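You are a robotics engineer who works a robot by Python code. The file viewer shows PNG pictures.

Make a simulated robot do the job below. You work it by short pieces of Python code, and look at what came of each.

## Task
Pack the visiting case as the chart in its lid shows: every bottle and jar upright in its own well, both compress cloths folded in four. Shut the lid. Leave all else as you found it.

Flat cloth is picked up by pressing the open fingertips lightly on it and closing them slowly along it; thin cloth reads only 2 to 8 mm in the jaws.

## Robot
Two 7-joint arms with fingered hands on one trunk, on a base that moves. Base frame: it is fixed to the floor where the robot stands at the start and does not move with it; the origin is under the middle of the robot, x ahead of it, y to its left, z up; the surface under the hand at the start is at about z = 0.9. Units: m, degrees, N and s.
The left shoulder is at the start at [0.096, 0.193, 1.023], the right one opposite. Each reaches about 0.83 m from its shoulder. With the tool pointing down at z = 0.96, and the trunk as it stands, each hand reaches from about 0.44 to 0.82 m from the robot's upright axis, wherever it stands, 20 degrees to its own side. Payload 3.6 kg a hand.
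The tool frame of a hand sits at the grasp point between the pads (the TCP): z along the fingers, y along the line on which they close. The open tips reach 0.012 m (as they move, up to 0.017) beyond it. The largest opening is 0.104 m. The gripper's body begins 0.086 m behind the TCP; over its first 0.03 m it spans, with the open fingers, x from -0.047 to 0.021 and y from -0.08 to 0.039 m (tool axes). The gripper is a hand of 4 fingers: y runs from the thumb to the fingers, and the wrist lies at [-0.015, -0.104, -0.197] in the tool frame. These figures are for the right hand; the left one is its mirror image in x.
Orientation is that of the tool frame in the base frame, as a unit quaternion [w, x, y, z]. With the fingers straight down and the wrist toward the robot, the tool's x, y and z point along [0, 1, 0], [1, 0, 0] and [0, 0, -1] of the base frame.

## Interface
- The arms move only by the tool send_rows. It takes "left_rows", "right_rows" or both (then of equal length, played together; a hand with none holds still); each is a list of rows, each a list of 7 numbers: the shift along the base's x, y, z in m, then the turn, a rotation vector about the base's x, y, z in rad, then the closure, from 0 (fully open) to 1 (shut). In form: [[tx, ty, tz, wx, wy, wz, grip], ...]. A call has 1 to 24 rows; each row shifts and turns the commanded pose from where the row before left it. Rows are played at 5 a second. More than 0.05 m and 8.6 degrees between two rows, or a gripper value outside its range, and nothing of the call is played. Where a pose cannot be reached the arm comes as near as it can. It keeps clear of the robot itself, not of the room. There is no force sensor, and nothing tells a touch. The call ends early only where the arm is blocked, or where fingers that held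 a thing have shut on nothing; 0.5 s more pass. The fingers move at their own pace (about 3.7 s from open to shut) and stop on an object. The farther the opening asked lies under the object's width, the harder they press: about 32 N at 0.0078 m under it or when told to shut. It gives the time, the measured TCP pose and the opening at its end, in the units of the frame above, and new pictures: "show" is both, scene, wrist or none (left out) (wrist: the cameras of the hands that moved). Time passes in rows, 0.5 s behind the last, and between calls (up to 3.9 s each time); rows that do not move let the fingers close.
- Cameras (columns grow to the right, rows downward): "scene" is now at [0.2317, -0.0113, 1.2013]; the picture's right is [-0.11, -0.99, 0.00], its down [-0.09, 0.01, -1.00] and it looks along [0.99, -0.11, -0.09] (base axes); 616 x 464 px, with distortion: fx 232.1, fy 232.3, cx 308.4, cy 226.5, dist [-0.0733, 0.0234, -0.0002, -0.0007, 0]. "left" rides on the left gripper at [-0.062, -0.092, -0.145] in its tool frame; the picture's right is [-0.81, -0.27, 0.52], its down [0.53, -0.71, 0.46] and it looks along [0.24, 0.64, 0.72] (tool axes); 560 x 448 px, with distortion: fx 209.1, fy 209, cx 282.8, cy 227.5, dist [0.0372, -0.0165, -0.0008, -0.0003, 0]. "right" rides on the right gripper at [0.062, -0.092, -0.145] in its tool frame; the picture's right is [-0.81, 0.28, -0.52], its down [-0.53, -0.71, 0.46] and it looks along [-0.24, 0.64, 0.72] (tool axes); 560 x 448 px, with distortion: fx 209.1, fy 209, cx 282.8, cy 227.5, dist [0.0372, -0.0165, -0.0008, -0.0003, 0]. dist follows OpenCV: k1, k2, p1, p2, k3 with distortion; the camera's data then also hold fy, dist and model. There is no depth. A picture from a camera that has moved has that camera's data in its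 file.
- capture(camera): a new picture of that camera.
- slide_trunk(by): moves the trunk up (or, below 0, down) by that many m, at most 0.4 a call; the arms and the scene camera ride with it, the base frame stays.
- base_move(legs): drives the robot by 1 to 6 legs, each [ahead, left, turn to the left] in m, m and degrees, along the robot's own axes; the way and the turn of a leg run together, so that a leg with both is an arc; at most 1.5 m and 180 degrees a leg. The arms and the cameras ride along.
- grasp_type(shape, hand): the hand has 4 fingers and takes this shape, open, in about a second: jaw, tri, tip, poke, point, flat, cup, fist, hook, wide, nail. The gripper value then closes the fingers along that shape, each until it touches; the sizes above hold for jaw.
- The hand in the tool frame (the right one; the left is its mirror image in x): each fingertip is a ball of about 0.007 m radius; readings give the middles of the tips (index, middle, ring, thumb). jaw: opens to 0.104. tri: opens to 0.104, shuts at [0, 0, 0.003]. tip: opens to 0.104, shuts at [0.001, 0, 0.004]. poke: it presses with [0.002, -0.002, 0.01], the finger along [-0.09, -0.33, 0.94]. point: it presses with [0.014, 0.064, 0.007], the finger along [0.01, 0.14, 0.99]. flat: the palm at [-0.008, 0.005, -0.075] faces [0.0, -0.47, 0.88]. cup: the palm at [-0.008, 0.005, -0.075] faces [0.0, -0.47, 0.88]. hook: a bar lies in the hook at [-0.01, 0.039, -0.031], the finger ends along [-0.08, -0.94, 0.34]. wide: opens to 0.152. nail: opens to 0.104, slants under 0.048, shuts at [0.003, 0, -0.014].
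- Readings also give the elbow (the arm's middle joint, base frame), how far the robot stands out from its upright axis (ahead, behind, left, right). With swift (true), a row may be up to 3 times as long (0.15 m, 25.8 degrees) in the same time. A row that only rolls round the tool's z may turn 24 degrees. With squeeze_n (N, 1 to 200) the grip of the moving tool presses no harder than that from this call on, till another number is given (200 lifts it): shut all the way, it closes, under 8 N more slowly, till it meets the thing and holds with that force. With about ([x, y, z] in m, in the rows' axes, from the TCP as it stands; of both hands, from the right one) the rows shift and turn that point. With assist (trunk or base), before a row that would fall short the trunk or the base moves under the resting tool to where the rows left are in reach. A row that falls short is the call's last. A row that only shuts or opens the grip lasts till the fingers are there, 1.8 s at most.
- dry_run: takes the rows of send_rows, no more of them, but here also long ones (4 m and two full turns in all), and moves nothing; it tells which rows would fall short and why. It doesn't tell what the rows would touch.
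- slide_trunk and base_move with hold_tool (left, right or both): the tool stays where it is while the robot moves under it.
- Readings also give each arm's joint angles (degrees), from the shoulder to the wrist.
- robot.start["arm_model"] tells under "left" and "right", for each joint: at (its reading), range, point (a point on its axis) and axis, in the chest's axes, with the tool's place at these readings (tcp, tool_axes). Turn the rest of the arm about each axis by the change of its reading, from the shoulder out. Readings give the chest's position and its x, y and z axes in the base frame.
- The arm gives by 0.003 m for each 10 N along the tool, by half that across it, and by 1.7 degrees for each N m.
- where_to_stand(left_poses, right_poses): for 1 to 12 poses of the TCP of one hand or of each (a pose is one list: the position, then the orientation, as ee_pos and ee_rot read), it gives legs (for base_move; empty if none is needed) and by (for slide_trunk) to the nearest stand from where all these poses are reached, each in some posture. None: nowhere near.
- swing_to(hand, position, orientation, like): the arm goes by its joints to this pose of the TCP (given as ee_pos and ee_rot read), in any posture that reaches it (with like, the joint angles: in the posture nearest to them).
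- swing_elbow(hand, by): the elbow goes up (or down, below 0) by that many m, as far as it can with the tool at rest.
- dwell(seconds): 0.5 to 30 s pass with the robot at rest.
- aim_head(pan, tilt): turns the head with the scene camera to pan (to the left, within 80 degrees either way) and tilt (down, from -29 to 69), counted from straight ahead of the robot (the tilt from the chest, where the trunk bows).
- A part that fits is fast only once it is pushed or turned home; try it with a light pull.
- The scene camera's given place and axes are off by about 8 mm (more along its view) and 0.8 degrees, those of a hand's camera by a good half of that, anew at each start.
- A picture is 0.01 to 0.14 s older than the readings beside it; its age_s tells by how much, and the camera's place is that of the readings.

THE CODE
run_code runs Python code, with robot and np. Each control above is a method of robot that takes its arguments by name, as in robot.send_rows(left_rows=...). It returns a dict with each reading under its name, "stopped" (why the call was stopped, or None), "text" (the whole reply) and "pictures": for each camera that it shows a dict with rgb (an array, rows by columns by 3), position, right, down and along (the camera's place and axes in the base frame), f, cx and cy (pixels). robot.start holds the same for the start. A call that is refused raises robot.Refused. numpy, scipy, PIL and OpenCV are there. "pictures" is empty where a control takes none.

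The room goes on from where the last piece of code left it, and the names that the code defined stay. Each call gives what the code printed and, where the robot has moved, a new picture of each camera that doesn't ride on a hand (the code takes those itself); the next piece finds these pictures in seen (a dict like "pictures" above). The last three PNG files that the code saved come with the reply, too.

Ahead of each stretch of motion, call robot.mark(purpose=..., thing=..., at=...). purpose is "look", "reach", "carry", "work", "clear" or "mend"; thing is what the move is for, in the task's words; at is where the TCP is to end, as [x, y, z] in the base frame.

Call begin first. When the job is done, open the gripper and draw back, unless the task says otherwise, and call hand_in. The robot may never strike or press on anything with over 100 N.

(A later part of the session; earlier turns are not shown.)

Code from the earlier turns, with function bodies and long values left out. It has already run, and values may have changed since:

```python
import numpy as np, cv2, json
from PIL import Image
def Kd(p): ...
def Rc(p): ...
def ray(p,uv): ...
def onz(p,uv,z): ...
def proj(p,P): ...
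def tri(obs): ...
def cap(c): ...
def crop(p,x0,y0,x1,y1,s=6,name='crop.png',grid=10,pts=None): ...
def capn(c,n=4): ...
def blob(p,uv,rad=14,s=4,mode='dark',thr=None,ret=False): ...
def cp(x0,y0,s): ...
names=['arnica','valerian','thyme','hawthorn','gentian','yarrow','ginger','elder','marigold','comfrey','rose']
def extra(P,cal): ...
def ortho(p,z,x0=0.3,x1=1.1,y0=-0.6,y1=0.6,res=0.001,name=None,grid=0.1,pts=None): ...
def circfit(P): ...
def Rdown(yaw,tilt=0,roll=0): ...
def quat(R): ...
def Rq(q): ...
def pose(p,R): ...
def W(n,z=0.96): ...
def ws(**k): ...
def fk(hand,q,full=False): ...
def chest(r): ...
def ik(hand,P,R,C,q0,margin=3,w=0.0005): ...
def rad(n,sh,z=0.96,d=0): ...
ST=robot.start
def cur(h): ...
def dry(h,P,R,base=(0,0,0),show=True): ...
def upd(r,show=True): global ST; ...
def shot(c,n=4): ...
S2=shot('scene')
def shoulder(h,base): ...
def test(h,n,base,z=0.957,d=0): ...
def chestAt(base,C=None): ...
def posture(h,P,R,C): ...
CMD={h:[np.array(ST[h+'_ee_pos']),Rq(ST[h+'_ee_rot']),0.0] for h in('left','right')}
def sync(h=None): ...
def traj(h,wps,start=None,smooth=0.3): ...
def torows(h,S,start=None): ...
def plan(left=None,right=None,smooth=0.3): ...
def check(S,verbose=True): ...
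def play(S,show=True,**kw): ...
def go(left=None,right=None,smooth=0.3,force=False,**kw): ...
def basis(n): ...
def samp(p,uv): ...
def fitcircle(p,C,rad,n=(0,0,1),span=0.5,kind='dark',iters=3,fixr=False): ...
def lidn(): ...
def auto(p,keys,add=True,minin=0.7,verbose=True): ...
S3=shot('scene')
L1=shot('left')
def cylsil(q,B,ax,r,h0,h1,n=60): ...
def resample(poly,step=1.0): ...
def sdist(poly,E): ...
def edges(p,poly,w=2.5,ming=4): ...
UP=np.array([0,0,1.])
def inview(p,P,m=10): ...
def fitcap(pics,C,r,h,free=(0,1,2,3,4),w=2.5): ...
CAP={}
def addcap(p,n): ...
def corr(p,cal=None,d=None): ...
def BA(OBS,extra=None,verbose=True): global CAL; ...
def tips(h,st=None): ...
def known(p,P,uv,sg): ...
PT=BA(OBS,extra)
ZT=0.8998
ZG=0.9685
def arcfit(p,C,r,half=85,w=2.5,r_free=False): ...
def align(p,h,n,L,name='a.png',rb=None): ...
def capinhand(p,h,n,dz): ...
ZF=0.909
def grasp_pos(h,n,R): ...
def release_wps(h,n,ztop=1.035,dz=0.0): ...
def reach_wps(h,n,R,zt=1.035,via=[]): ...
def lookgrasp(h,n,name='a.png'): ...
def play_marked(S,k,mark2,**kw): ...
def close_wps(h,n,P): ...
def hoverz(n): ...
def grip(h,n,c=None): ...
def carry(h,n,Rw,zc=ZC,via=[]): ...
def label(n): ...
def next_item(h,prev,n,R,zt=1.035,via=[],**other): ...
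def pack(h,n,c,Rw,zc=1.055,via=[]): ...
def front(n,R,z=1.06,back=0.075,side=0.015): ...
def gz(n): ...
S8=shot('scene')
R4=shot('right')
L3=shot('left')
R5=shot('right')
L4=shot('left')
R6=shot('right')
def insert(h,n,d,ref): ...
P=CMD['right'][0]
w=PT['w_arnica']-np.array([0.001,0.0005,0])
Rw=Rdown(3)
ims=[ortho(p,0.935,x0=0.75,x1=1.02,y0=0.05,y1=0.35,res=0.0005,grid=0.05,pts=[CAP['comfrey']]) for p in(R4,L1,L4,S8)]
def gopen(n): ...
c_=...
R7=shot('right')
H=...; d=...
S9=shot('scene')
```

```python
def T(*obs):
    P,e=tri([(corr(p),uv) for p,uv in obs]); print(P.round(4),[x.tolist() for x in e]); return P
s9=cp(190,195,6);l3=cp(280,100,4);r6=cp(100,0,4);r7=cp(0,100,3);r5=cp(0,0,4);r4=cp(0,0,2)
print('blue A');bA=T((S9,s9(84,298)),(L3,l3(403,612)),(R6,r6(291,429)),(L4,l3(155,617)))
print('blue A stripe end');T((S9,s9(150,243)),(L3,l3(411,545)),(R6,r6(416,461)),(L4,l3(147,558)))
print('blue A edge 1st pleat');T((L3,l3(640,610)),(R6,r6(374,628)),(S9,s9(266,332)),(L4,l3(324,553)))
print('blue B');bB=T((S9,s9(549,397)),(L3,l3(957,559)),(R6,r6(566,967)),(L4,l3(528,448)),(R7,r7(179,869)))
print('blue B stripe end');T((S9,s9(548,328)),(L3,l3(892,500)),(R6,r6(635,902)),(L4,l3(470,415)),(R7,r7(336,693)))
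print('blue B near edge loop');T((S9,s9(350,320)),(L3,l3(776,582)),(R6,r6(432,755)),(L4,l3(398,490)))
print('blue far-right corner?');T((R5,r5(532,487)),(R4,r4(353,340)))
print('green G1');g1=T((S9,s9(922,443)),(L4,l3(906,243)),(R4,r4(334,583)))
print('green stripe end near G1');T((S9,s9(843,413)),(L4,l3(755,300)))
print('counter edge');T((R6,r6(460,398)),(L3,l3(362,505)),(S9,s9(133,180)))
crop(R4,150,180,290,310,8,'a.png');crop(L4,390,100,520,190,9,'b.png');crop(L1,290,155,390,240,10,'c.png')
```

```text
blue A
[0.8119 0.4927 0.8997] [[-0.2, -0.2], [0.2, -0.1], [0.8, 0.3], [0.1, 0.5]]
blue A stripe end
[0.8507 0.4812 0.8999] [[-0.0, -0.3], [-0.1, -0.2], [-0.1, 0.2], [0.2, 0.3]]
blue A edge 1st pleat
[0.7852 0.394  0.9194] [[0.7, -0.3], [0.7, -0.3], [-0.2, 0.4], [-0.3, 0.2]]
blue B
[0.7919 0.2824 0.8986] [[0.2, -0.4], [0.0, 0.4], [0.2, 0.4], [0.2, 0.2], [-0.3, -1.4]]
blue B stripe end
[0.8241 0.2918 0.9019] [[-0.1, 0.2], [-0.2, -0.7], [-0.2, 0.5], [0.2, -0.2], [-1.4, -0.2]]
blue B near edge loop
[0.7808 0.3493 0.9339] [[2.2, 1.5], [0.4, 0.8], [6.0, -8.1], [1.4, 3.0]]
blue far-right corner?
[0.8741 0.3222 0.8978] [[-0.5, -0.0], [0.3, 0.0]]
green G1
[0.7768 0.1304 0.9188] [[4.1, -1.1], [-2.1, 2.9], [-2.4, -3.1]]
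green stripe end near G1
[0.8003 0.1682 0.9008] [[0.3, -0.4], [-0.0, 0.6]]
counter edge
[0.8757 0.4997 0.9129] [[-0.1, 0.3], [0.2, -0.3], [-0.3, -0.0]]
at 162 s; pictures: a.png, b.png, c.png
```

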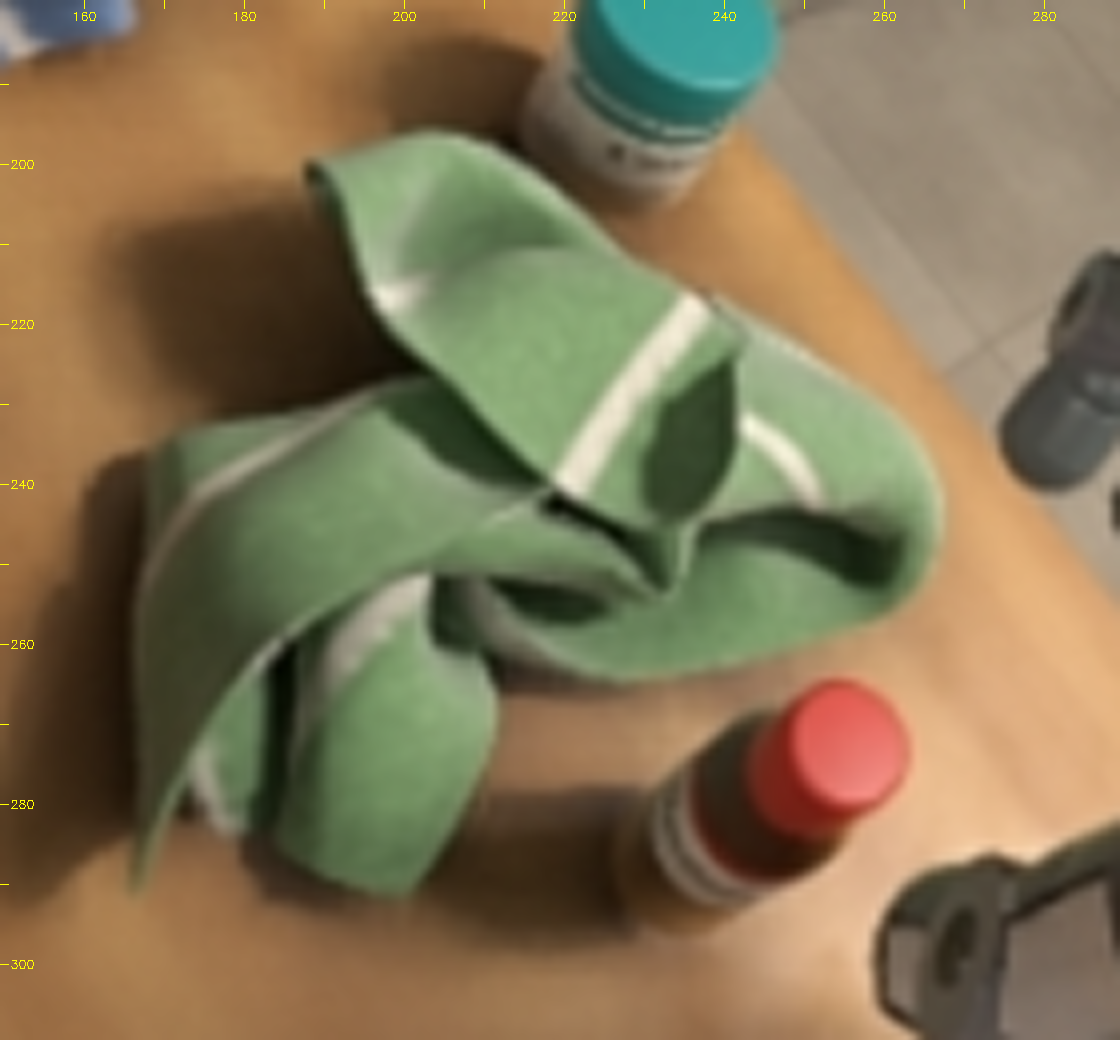

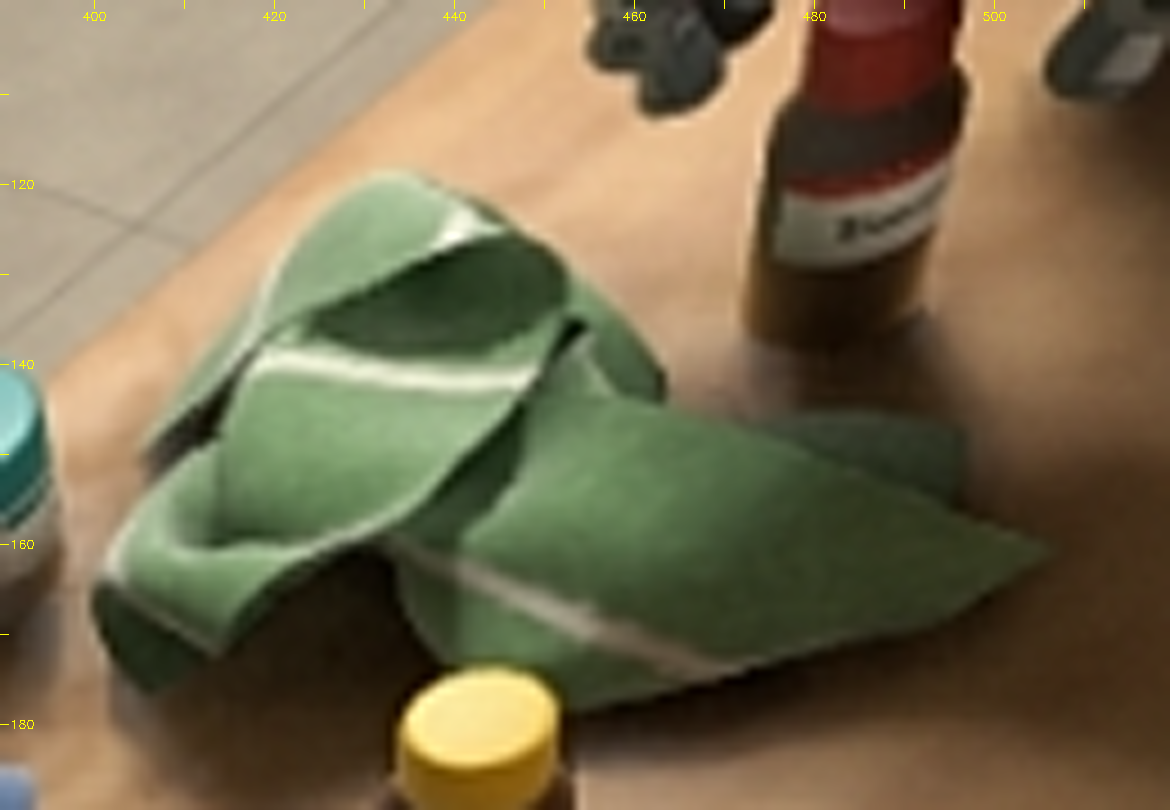

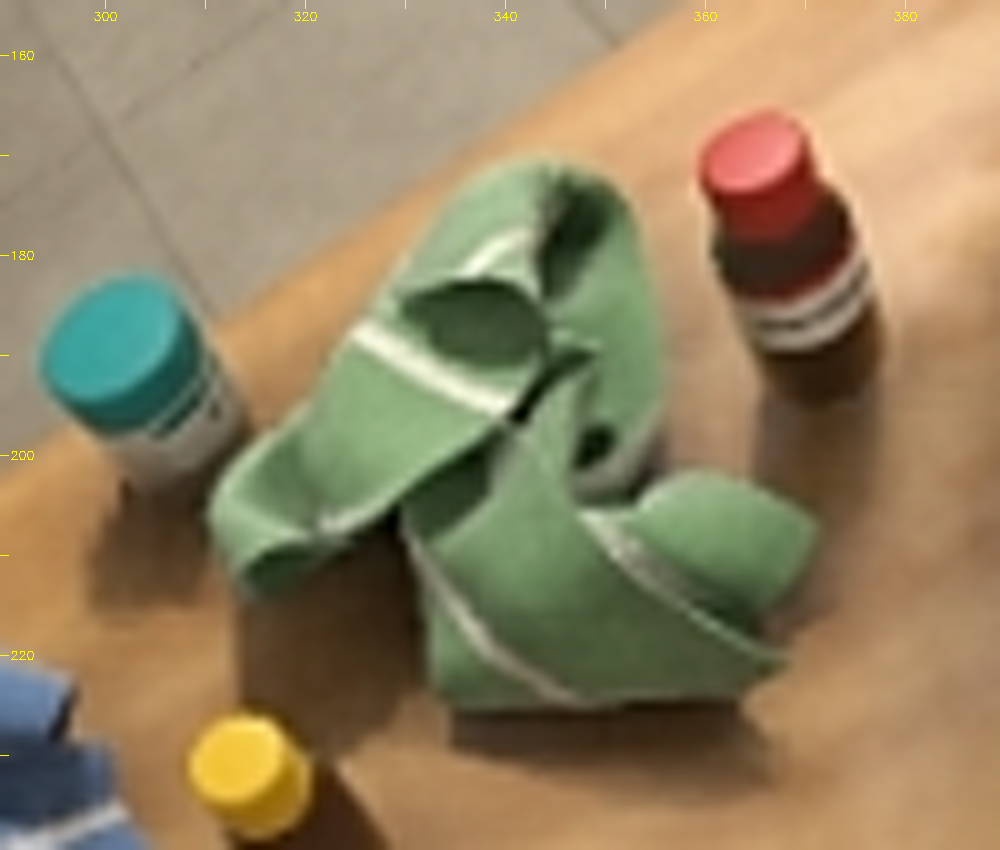

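```python
print('nozzle');T((S9,(52,210)),(S3,(116,191)),(S2,(73,189)))
print('pump head');T((S9,(8,205)),(S3,(90,189)),(S2,(38,190)))
robot.mark(purpose='clear',thing='Comfrey jar',at=[0.72,0.06,1.08])
go(right=release_wps('right','comfrey',ztop=1.03)+[([0.72,0.06,1.08],Rdown(35),0.6,0.2)],left=[([0.66,0.47,1.18],None,0,0.1,1.2),([0.70,0.43,1.13],Rdown(3),0,0.08)])
robot.mark(purpose='reach',thing='blue compress cloth (working height)',at=[0.72,0.06,1.08])
r=upd(robot.slide_trunk(by=0.12,hold_tool='both'));sync()
print(r['chest position'],r['chest axes'],r['stands out'],r['trunk travel left (down, up)'])
r=upd(robot.grasp_type(shape='tri',hand='left'),False);print(r['left_fingertips'])
```

```text
nozzle
[0.6484 0.6022 1.1033] [[0.2, -0.4], [-0.4, 0.6], [0.2, -0.4]]
pump head
[0.6635 0.7197 1.0908] [[1.1, -0.5], [-1.9, 0.5], [1.5, -0.3]]
t=166.9 left at [0.6997 0.4295 1.1309] err [-0.3 -0.5  0.9] rot [ 0.2  0.2 -0. ] open 0.1037 q [134.1, 61.0, -77.2, 114.3, 81.0, -85.8, 46.5] elb [0.396, 0.617, 1.219]
t=166.9 right at [0.719  0.0605 1.0811] err [-1.   0.5  1.1] rot [ 0.3 -0.  -0.1] open 0.0415 q [110.4, 58.3, -56.3, 126.5, 78.2, -85.9, 40.3] elb [0.567, -0.264, 1.155]
t 169.4 stopped: None
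left [0.6995, 0.4297, 1.1287] [-0.003, 0.688, 0.725, -0.001] open 0.1037 q [108.8, 59.5, -93.9, 110.5, 67.2, -65.6, 49.7] elb [0.359, 0.606, 1.319]
right [0.7193, 0.0606, 1.0788] [-0.002, 0.462, 0.887, 0.001] open 0.0416 q [84.3, 58.0, -73.5, 118.9, 61.5, -65.6, 37.8] elb [0.514, -0.27, 1.249]
[0.2376, 0.1308, 1.3007] [[0.9659, 0.1695, -0.1959], [-0.1728, 0.985, 0.0], [0.1929, 0.0338, 0.9806]] [0.58, 0.26, 0.51, 0.51] [-0.518, 0.018]
[[-0.0094, 0.0575, 0.0031], [0.0087, 0.0589, 0.0034], [0.0257, -0.0075, -0.0509], [-0.0004, -0.06, 0.0013]]
at 170 s; pictures: scene
```

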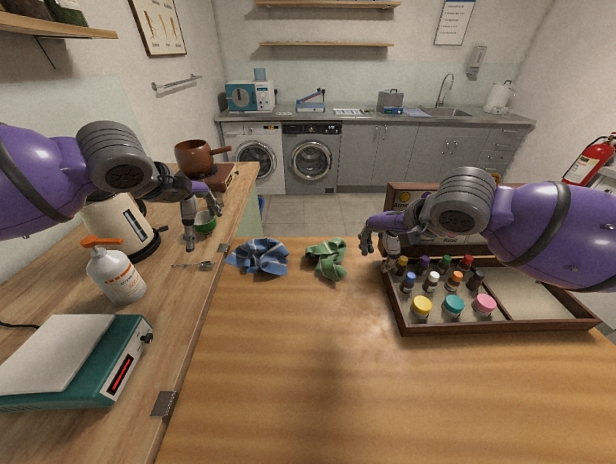

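```python
sync();CMD['left'][2]=0.0
RA=Rdown(0);RB=Rdown(26)
pA=np.array([0.830,0.464,0.945]);pB=np.array([0.806,0.312,0.945])
robot.mark(purpose='reach',thing='blue compress cloth, two near corners',at=[0.806,0.312,0.909])
go(left=[(pA+[-0.01,0,0.05],RA,0.6,0.1,2.2),(pA,RA,0.72,0.08,0.7)],right=[([0.76,0.22,1.04],RB,0.68,0.14,1.4),(pB+[-0.005,-0.005,0.045],RB,0.72,0.12,0.8),(pB,RB,0.72,0.08,0.7)])
print(ST['left_fingertips'],ST['right_fingertips'])
L6=shot('left');R8=shot('right')
def foot(h,z=0.90):
    t=tips(h)[[0,1,3]].copy();t[:,2]=z;return t
crop(L6,200,170,400,380,5,'a.png',pts=proj(corr(L6),foot('left')))
crop(R8,160,170,360,380,5,'b.png',pts=proj(corr(R8),foot('right')))
```

```text
t=174.2 left at [0.8301 0.4638 0.9445] err [ 0.1 -0.2 -0.5] rot [-0.2 -0.1  0.3] open 0.0298 q [87.5, 35.9, -95.6, 60.7, 71.0, -37.6, 25.9] elb [0.454, 0.526, 1.229]
t=174.2 right at [0.8061 0.3109 0.9451] err [ 0.1 -1.1  0.1] rot [-0.4  0.1  0.1] open 0.0274 q [79.5, 3.6, -82.5, 59.4, 41.2, -57.3, 48.6] elb [0.576, 0.004, 1.184]
[[-0.0086, 0.0215, 0.0041], [0.0094, 0.0206, 0.0038], [0.0255, -0.0068, -0.0551], [0.0003, -0.0225, 0.003]] [[0.0072, 0.0212, 0.0045], [-0.0097, 0.0224, 0.0037], [-0.025, -0.0068, -0.0544], [-0.0004, -0.0235, 0.0032]]
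at 174 s; pictures: scene, a.png, b.png
```

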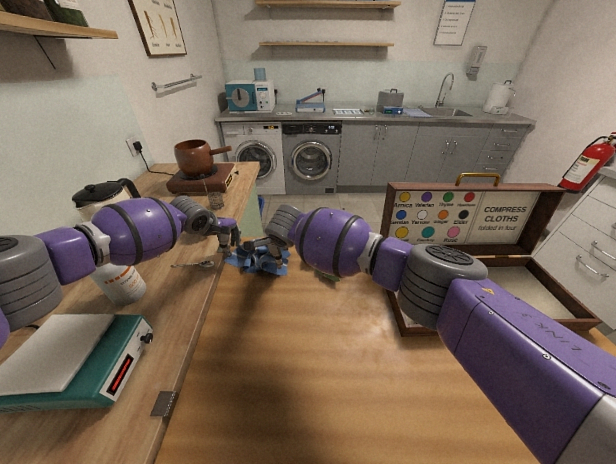

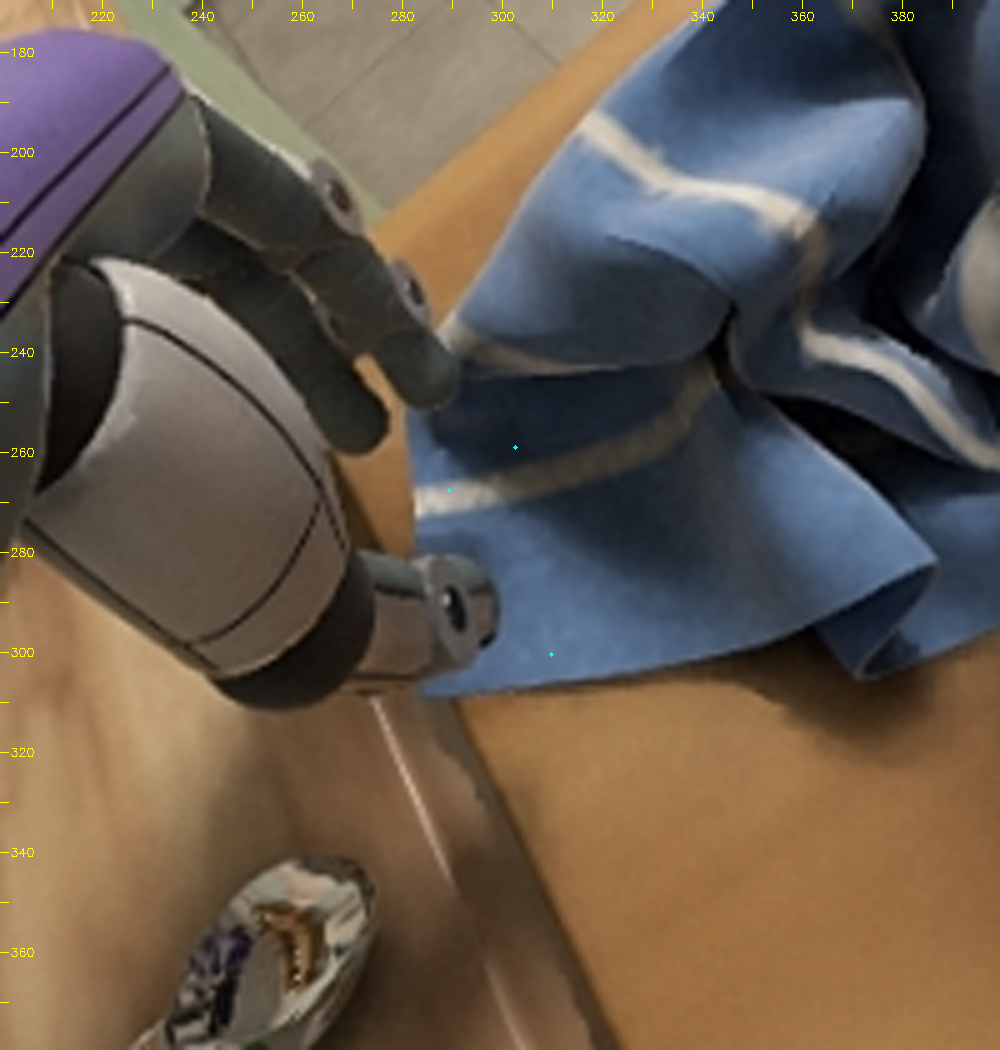

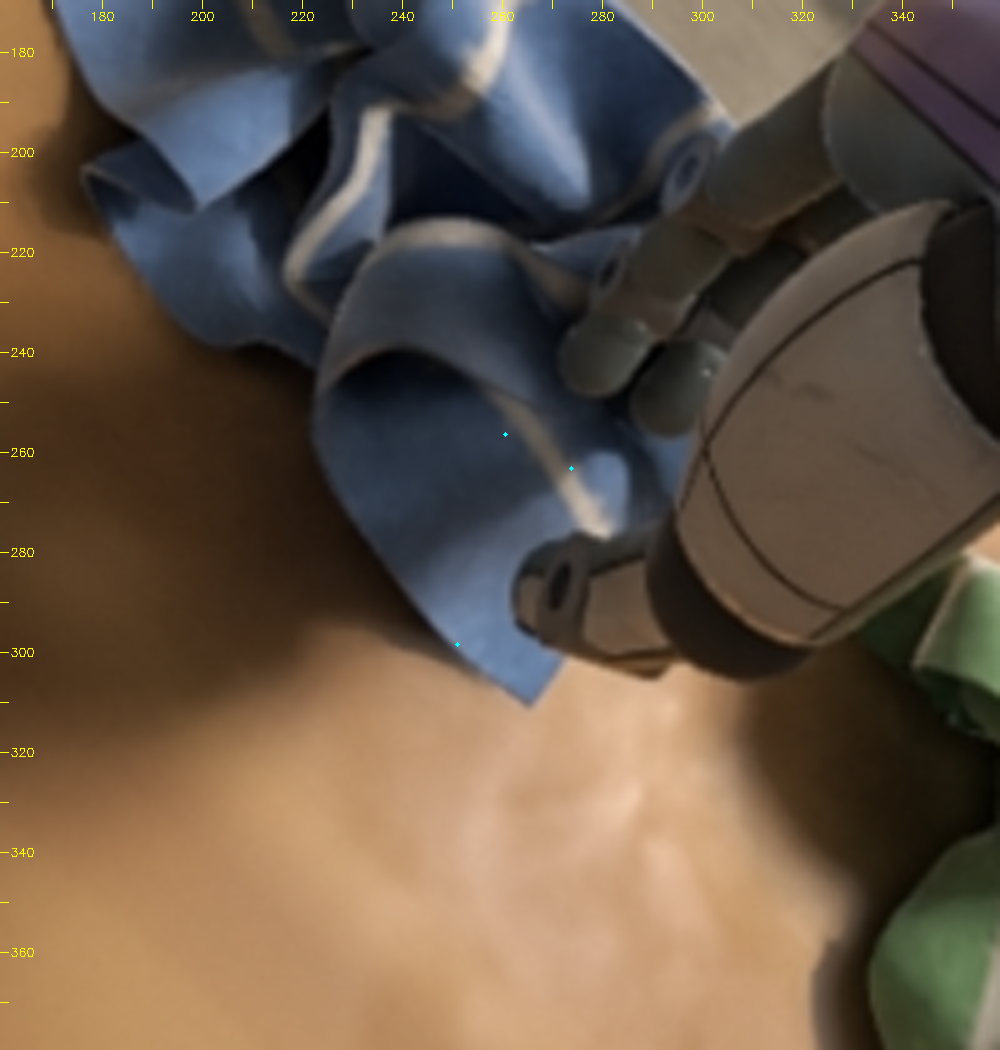

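```python
pA=np.array([0.830,0.464,0.9085]);pB=np.array([0.811,0.311,0.9085])
go(left=[(pA+UP*0.012,RA,0.72,0.05),(pA,RA,0.72,0.025)],right=[(pB+UP*0.012,RB,0.72,0.05),(pB,RB,0.72,0.025)],smooth=0.2,squeeze_n=200)
print(ST['left_fingertips'],ST['right_fingertips'])
L7=shot('left',2);R9=shot('right',2)
crop(L7,200,170,400,380,4,'a.png',pts=proj(corr(L7),foot('left')))
crop(R9,160,170,360,380,4,'b.png',pts=proj(corr(R9),foot('right')))
```

```text
t=176.1 left at [0.8303 0.4628 0.9138] err [ 0.3 -1.2  5.3] rot [-0.2 -0.3  0.4] open 0.0277 q [84.7, 33.0, -97.2, 55.2, 72.4, -33.3, 24.1] elb [0.459, 0.513, 1.215]
t=176.1 right at [0.8112 0.311  0.9161] err [0.2 0.  7.6] rot [ 0.2 -0.7  0.1] open 0.0277 q [76.6, 1.5, -82.7, 53.3, 39.0, -51.8, 47.6] elb [0.568, 0.014, 1.17]
[[-0.0086, 0.0215, 0.0041], [0.0076, 0.0207, 0.0039], [0.0255, -0.0068, -0.0551], [0.0007, -0.022, 0.0037]] [[0.0096, 0.0198, 0.0026], [-0.0097, 0.0224, 0.0037], [-0.025, -0.0068, -0.0544], [-0.0004, -0.0235, 0.0032]]
at 176 s; pictures: scene, a.png, b.png
```

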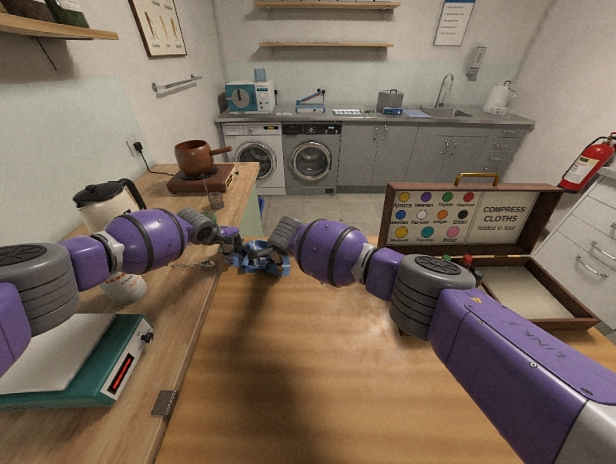

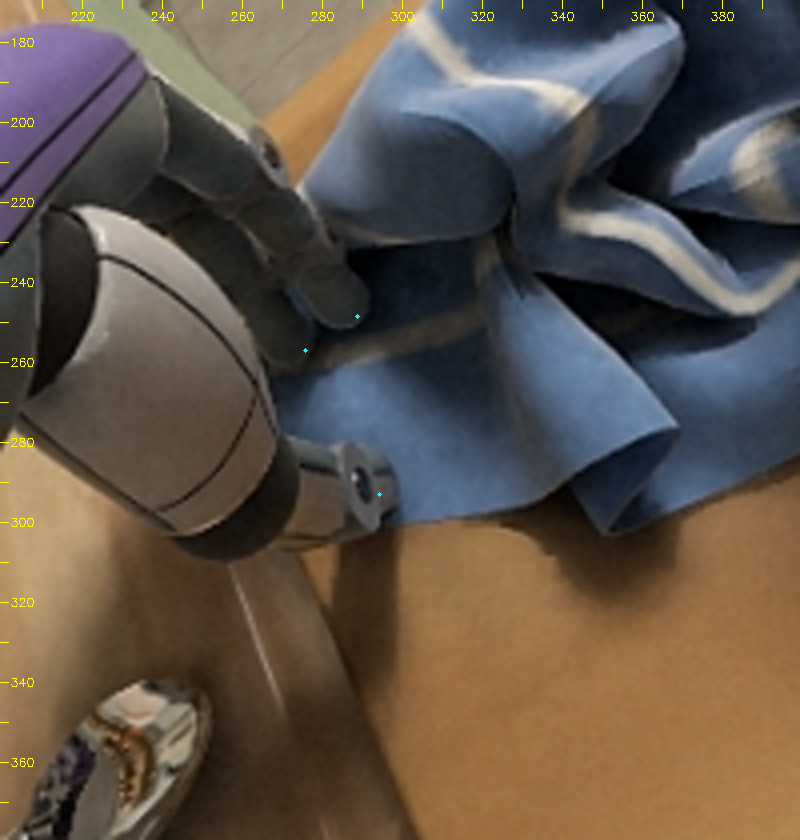

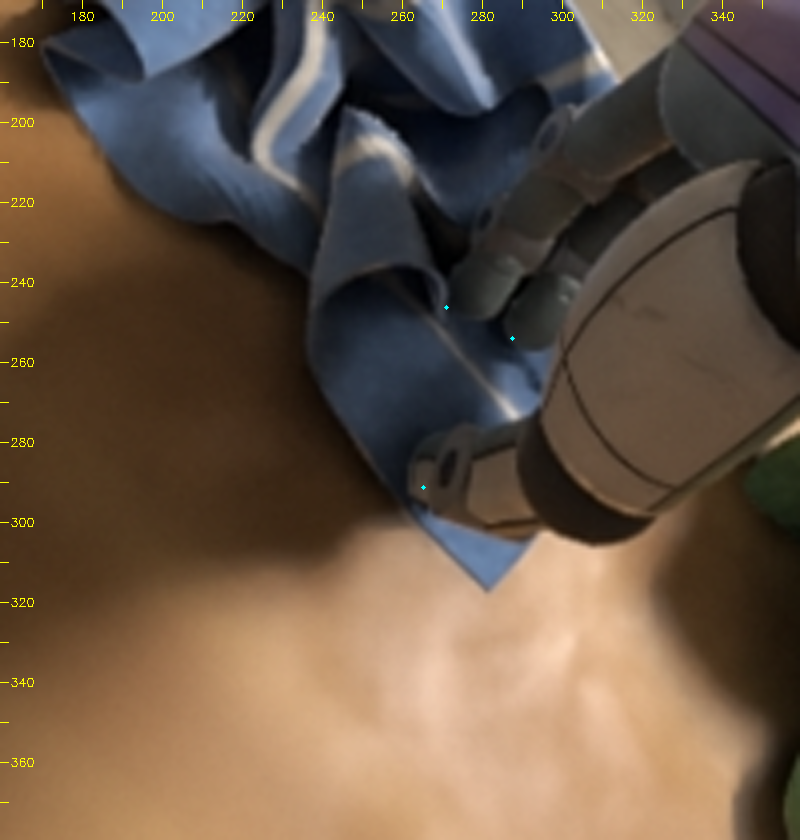

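```python
pA=np.array([0.830,0.464,0.911]);pB2=pB-RB[:,1]*0.013+np.array([0.001,-0.004,0])
go(left=[(pA,RA,0.72,0.02)],right=[([pB[0],pB[1],0.921],RB,0.72,0.04),([pB2[0]-0.004,pB2[1]-0.002,0.921],RB,0.75,0.04),([pB2[0],pB2[1],0.917],RB,0.75,0.02),([pB2[0],pB2[1],0.911],RB,0.75,0.02)],smooth=0.15)
R9=shot('right',2)
crop(R9,200,200,340,340,6,'b.png',pts=proj(corr(R9),foot('right')))
```

```text
t=178.2 left at [0.8313 0.4637 0.9131] err [ 1.3 -0.3  2.1] rot [-0.2 -0.3  0.4] open 0.0204 q [84.7, 33.1, -97.2, 55.3, 72.4, -33.2, 24.0] elb [0.459, 0.514, 1.215]
t=178.2 right at [0.801  0.3016 0.9152] err [0.7 0.3 4.2] rot [-0.1 -0.4  0.1] open 0.0244 q [75.8, 4.6, -82.6, 59.6, 37.4, -54.6, 49.8] elb [0.57, -0.003, 1.166]
at 178 s; pictures: scene, b.png
```

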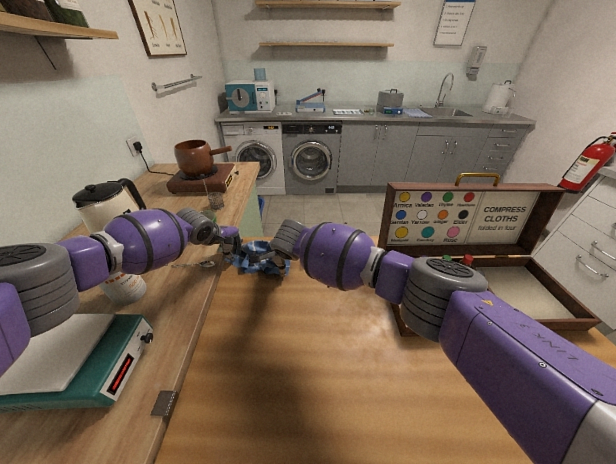

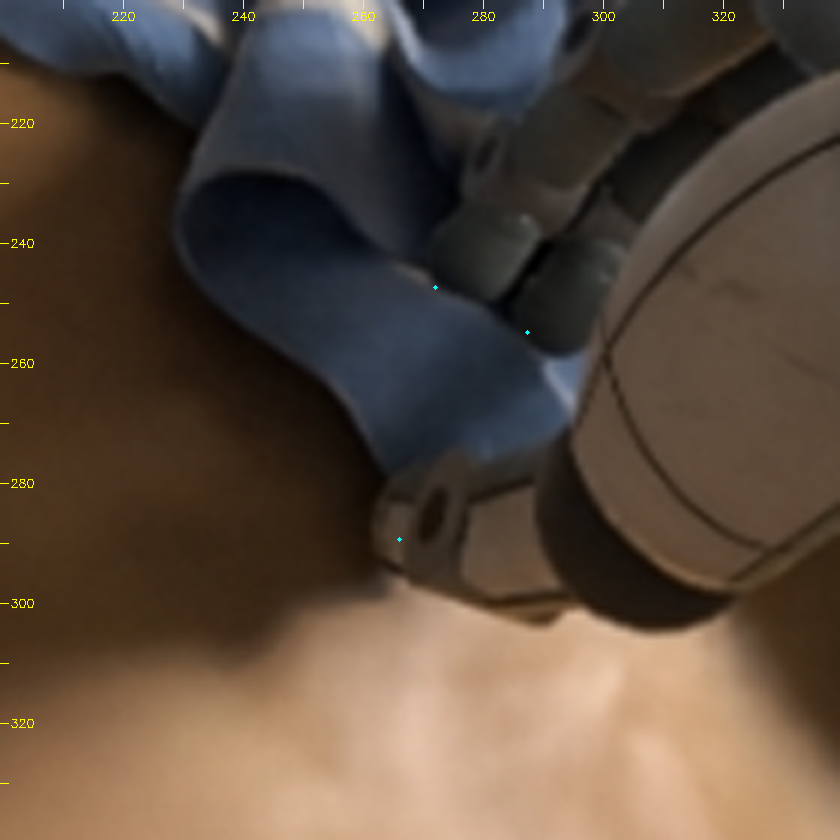

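```python
robot.mark(purpose='mend',thing='blue compress cloth, right corner',at=[0.80,0.302,0.945])
P=CMD['right'][0].copy()
go(left=[(None,None,1.0,0.1,1.8)],right=[(np.r_[P[:2],0.913]+RB[:,1]*0.009,RB,0.6,0.02,1.0),(np.r_[P[:2],0.945]+RB[:,1]*0.009,RB,0.6,0.05)],smooth=0.15)
print(ST['left_fingertips'])
L7=shot('left',2);R9=shot('right',3)
crop(L7,200,170,400,380,4,'a.png')
crop(R9,180,190,360,350,6,'b.png',pts=proj(corr(R9),foot('right')))
```

```text
t=180.8 left at [0.8308 0.4636 0.9127] err [ 0.8 -0.4  1.7] rot [-0.2 -0.2  0.4] open 0.0041 q [84.8, 33.3, -97.2, 55.7, 72.2, -33.4, 24.3] elb [0.459, 0.514, 1.215]
t=180.8 right at [0.8077 0.3043 0.9455] err [-0.7 -0.9  0.5] rot [-0.4 -0.2  0.1] open 0.0425 q [79.3, 4.8, -82.4, 60.7, 40.9, -57.3, 48.7] elb [0.577, -0.002, 1.183]
[[-0.0104, 0.0055, 0.0035], [0.0098, 0.0061, 0.0021], [0.0258, -0.0038, -0.066], [-0.0006, -0.0012, -0.0015]]
at 181 s; pictures: scene, a.png, b.png
```

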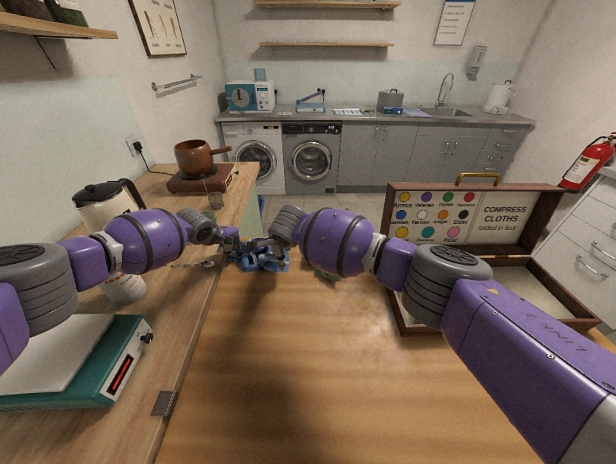

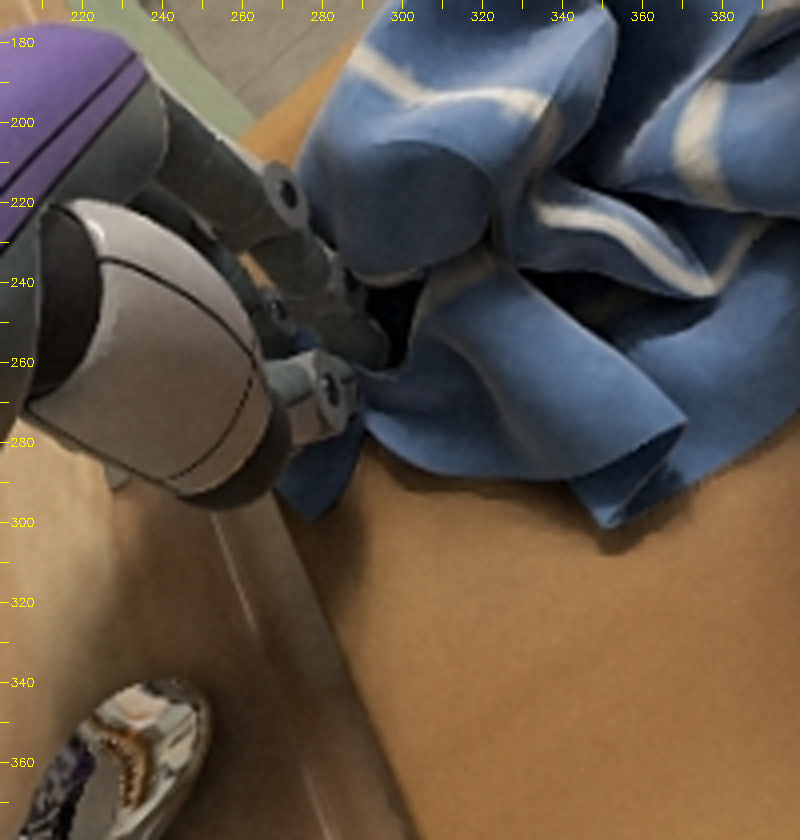

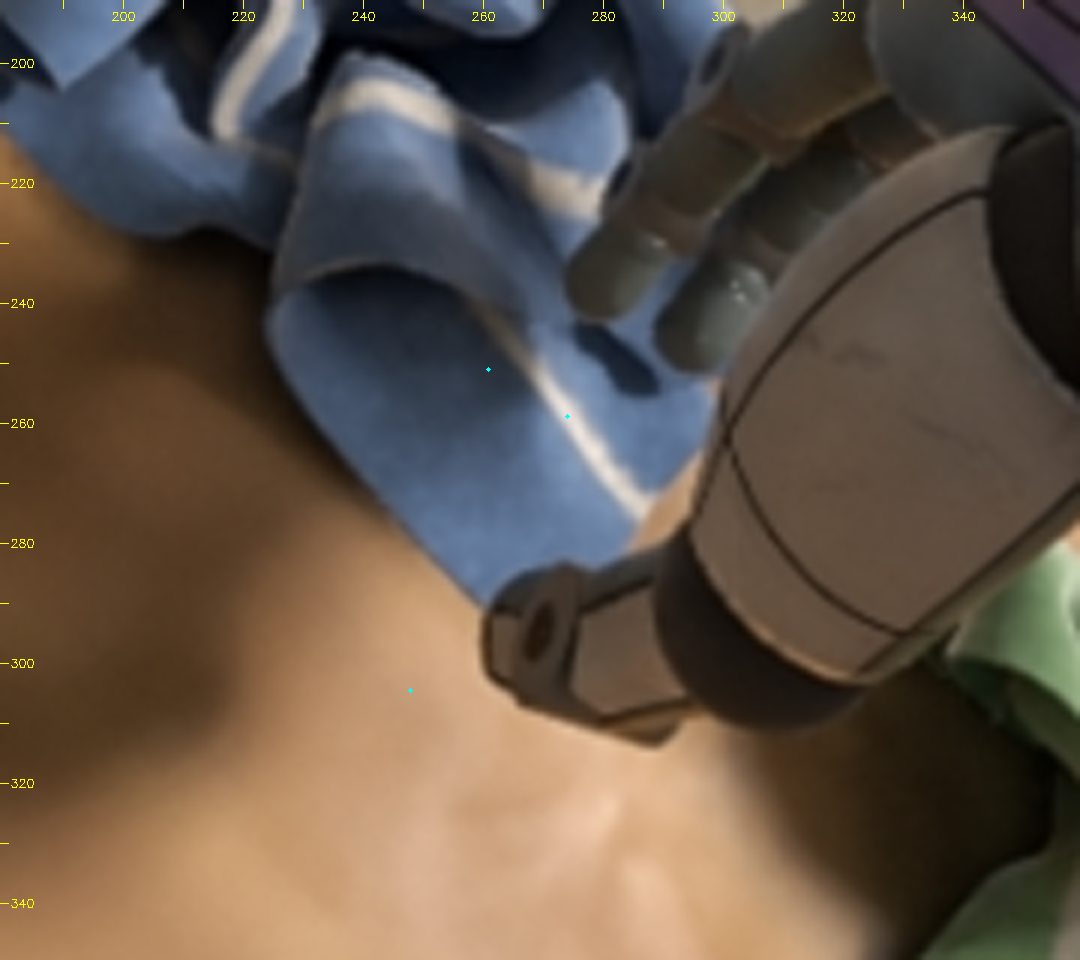

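```python
f=cp(180,190,6);q=corr(R9)
for n,uv in dict(near1=(485,610),near2=(400,520),side1=(625,550),stripe=(645,510),side2=(700,450),stripe2=(525,360)).items(): print(n,onz(q,f(*uv),0.902).round(4))
ortho(R9,0.902,x0=0.76,x1=0.88,y0=0.25,y1=0.39,res=0.0002,grid=0.02,name='a.png',pts=foot('right'))
```

```text
near1 [0.7981 0.293  0.902 ]
near2 [0.7953 0.313  0.902 ]
side1 [0.8274 0.284  0.902 ]
stripe [0.8363 0.2866 0.902 ]
side2 [0.8557 0.2877 0.902 ]
stripe2 [0.8348 0.322  0.902 ]
at 181 s; pictures: a.png
```

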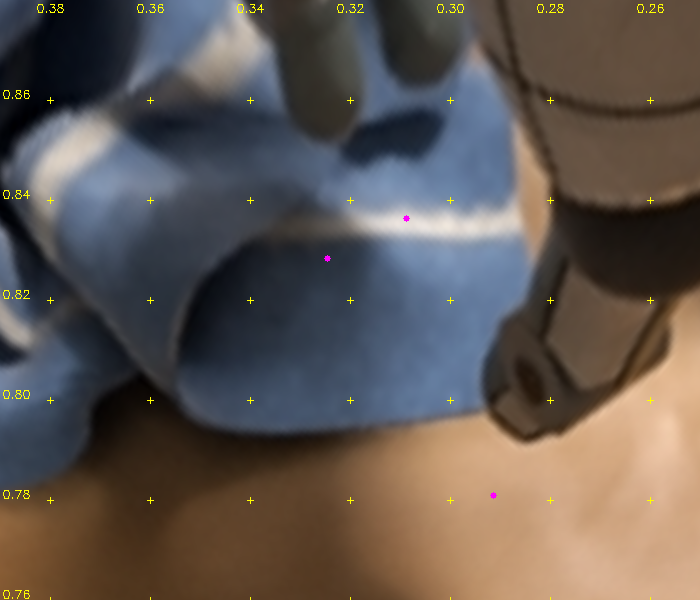

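```python
RB=Rdown(20);pB=np.array([0.8175,0.3015,0.9115])
robot.mark(purpose='reach',thing='blue compress cloth, right corner',at=pB.tolist())
go(right=[(pB+UP*0.02,RB,0.77,0.04,0.7),(pB,RB,0.77,0.03),(None,None,0.77,0.1,0.2),(None,None,1.0,0.1,1.4),(None,None,1.0,0.1,0.2)],smooth=0.15)
print(ST['right_fingertips'])
R9=shot('right',2);crop(R9,180,190,360,350,5,'b.png')
robot.mark(purpose='work',thing='blue compress cloth: lift and spread',at=[0.74,0.25,1.04])
go(left=[(pA+[-0.005,-0.003,0.03],None,1,0.06),([0.76,0.44,1.04],Rdown(0),1,0.12)],right=[(pB+[-0.005,0,0.03],None,1,0.06),([0.765,0.265,1.04],Rdown(20),1,0.12)])
Sx=shot('scene',2);Lx=shot('left',2)
crop(Lx,160,100,560,448,2,'a.png',grid=20)
```

```text
t=187.2 right at [0.8168 0.3008 0.9134] err [-0.7 -0.7  1.9] rot [-0.3 -0.1 -0.2] open 0.0 q [76.6, 1.1, -82.4, 52.7, 36.6, -55.3, 53.5] elb [0.568, 0.016, 1.17]
[[0.0096, 0.0018, 0.0043], [-0.0094, -0.0011, 0.0038], [-0.0256, -0.0059, -0.0633], [0.0005, 0.0035, 0.0021]]
t=189.7 left at [0.761  0.4398 1.0405] err [ 1.  -0.2  0.5] rot [-0.2 -0.1  0.4] open 0.0001 q [98.0, 51.0, -96.1, 93.0, 63.1, -51.6, 43.0] elb [0.4, 0.583, 1.281]
t=189.7 right at [0.765  0.2644 1.0404] err [ 0.  -0.6  0.4] rot [-0.3 -0.1 -0.2] open 0.0 q [84.6, 15.9, -78.2, 88.1, 41.5, -78.0, 61.4] elb [0.592, -0.061, 1.214]
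at 190 s; pictures: scene, b.png, a.png
```

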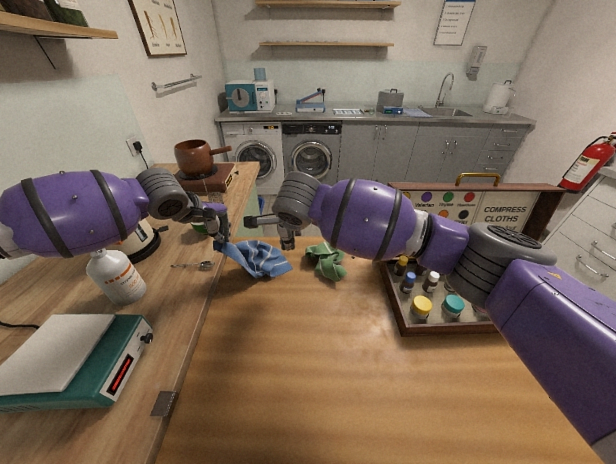

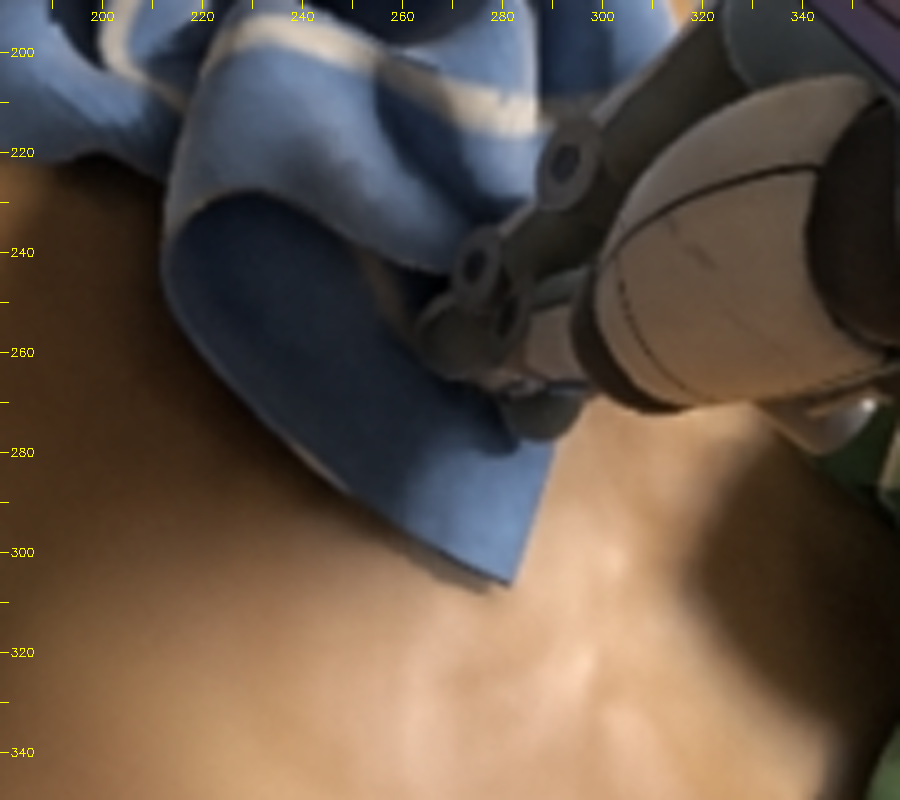

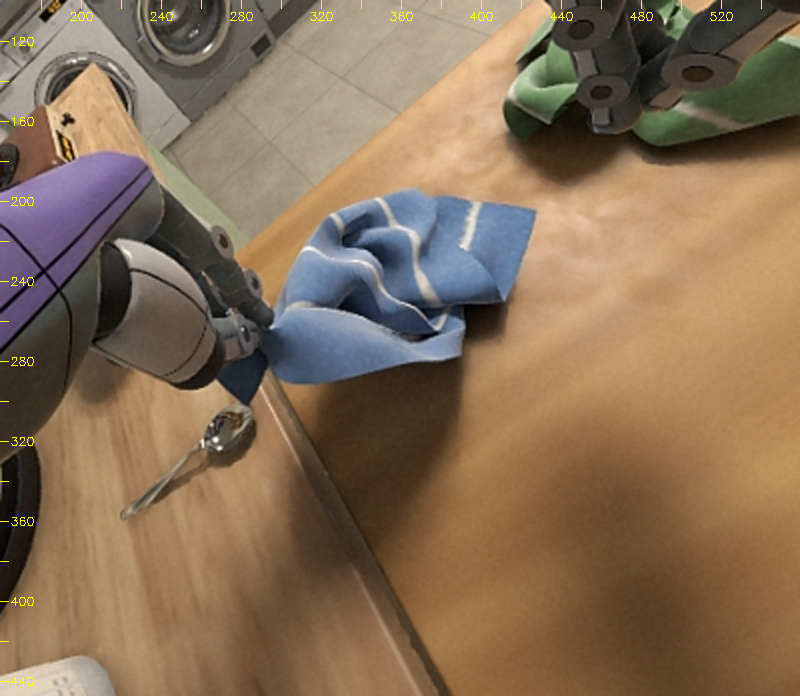

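```python
Rx=shot('right',3);Sx=shot('scene',3);Lx=shot('left',3)
ims=[ortho(p,0.902,x0=0.70,x1=0.95,y0=0.22,y1=0.47,res=0.0005,grid=0.05) for p in(Rx,Lx)]
Image.fromarray(np.hstack(ims)).save('a.png')
crop(Rx,100,100,340,340,4,'b.png')
```

```text
at 190 s; pictures: a.png, b.png
```

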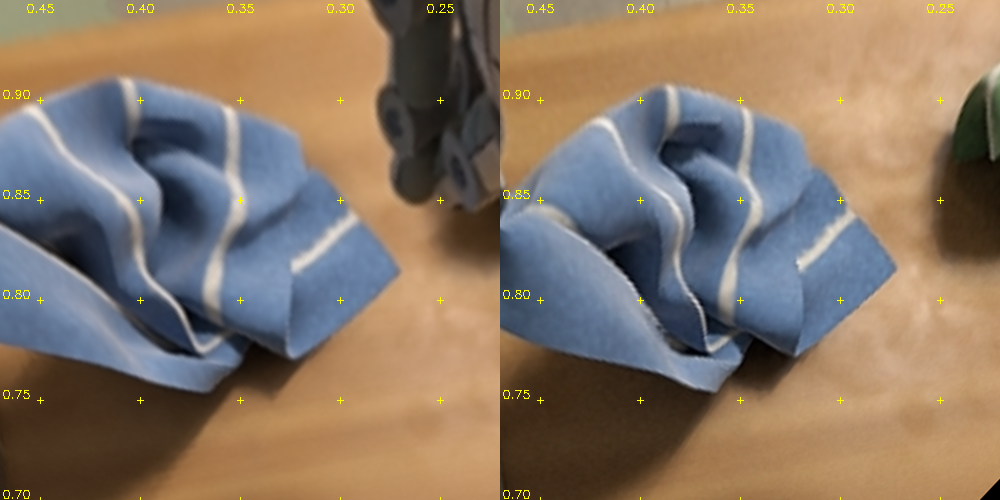

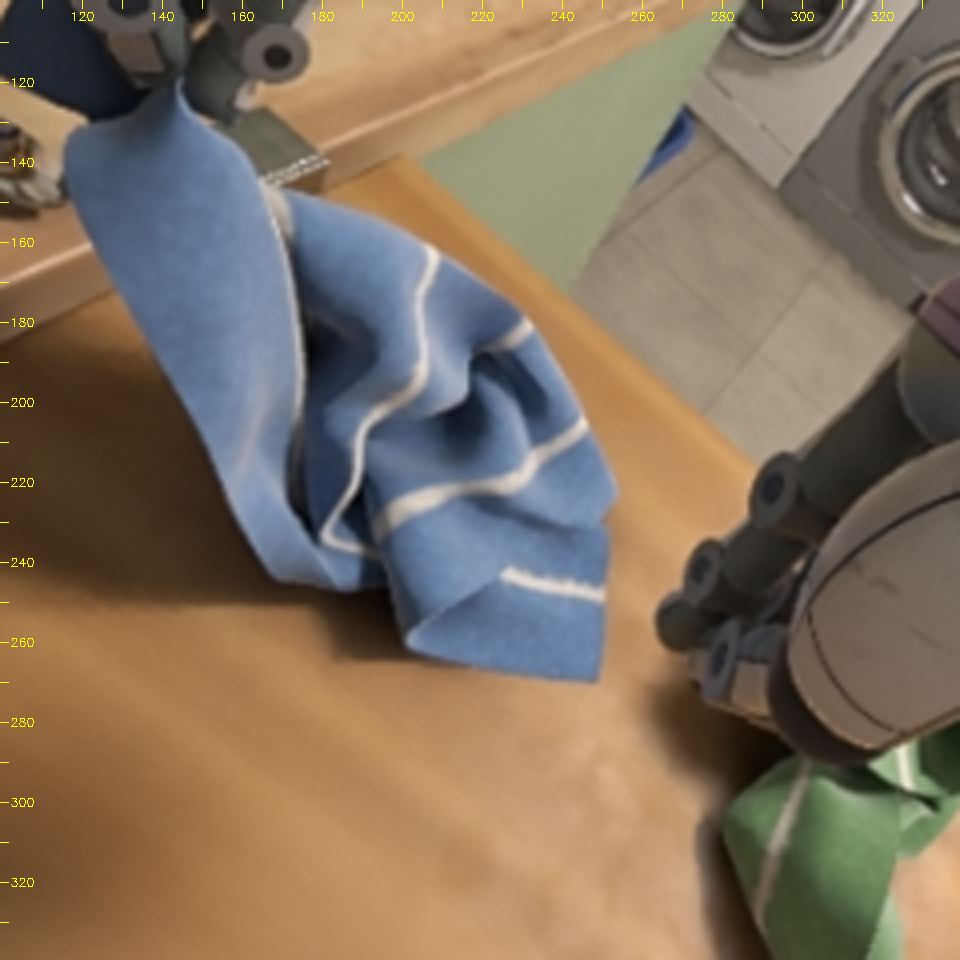

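```python
RB=Rdown(17,2.5);pB=np.array([0.8195,0.3005,0.909])
robot.mark(purpose='mend',thing='blue compress cloth, right corner',at=pB.tolist())
go(right=[(pB+[-0.003,-0.006,0.045],RB,0.71,0.1,1.3),(pB+UP*0.015,RB,0.71,0.06),(pB,RB,0.71,0.025)],smooth=0.2)
print(ST['right_fingertips'])
R9=shot('right',2);crop(R9,200,200,340,340,5,'a.png')
go(right=[(None,None,0.9,0.1,1.4)],smooth=0.05)
print(ST['right_fingertips'])
R9=shot('right',2);crop(R9,200,200,340,340,5,'b.png')
Lx=shot('left',2);crop(Lx,340,140,500,300,5,'c.png')
```

```text
t=193.2 right at [0.8193 0.3002 0.9127] err [-0.2 -0.3  3.7] rot [-0.5  0.2  0.2] open 0.0314 q [75.7, 1.3, -82.5, 54.0, 31.9, -56.1, 58.6] elb [0.566, 0.015, 1.166]
[[0.0074, 0.0221, 0.0038], [-0.009, 0.0221, 0.0042], [-0.0252, -0.0074, -0.0554], [-0.0009, -0.0227, 0.0029]]
t=196.7 right at [0.8194 0.2998 0.9118] err [-0.1 -0.7  2.8] rot [-0.2 -0.2 -0.1] open 0.01 q [75.4, 1.6, -82.5, 54.6, 31.0, -56.0, 59.6] elb [0.565, 0.013, 1.164]
[[0.0092, 0.0113, 0.0027], [-0.008, 0.01, 0.0021], [-0.0253, -0.0057, -0.0649], [0.0005, -0.0038, -0.0002]]
at 197 s; pictures: scene, a.png, b.png, c.png
```

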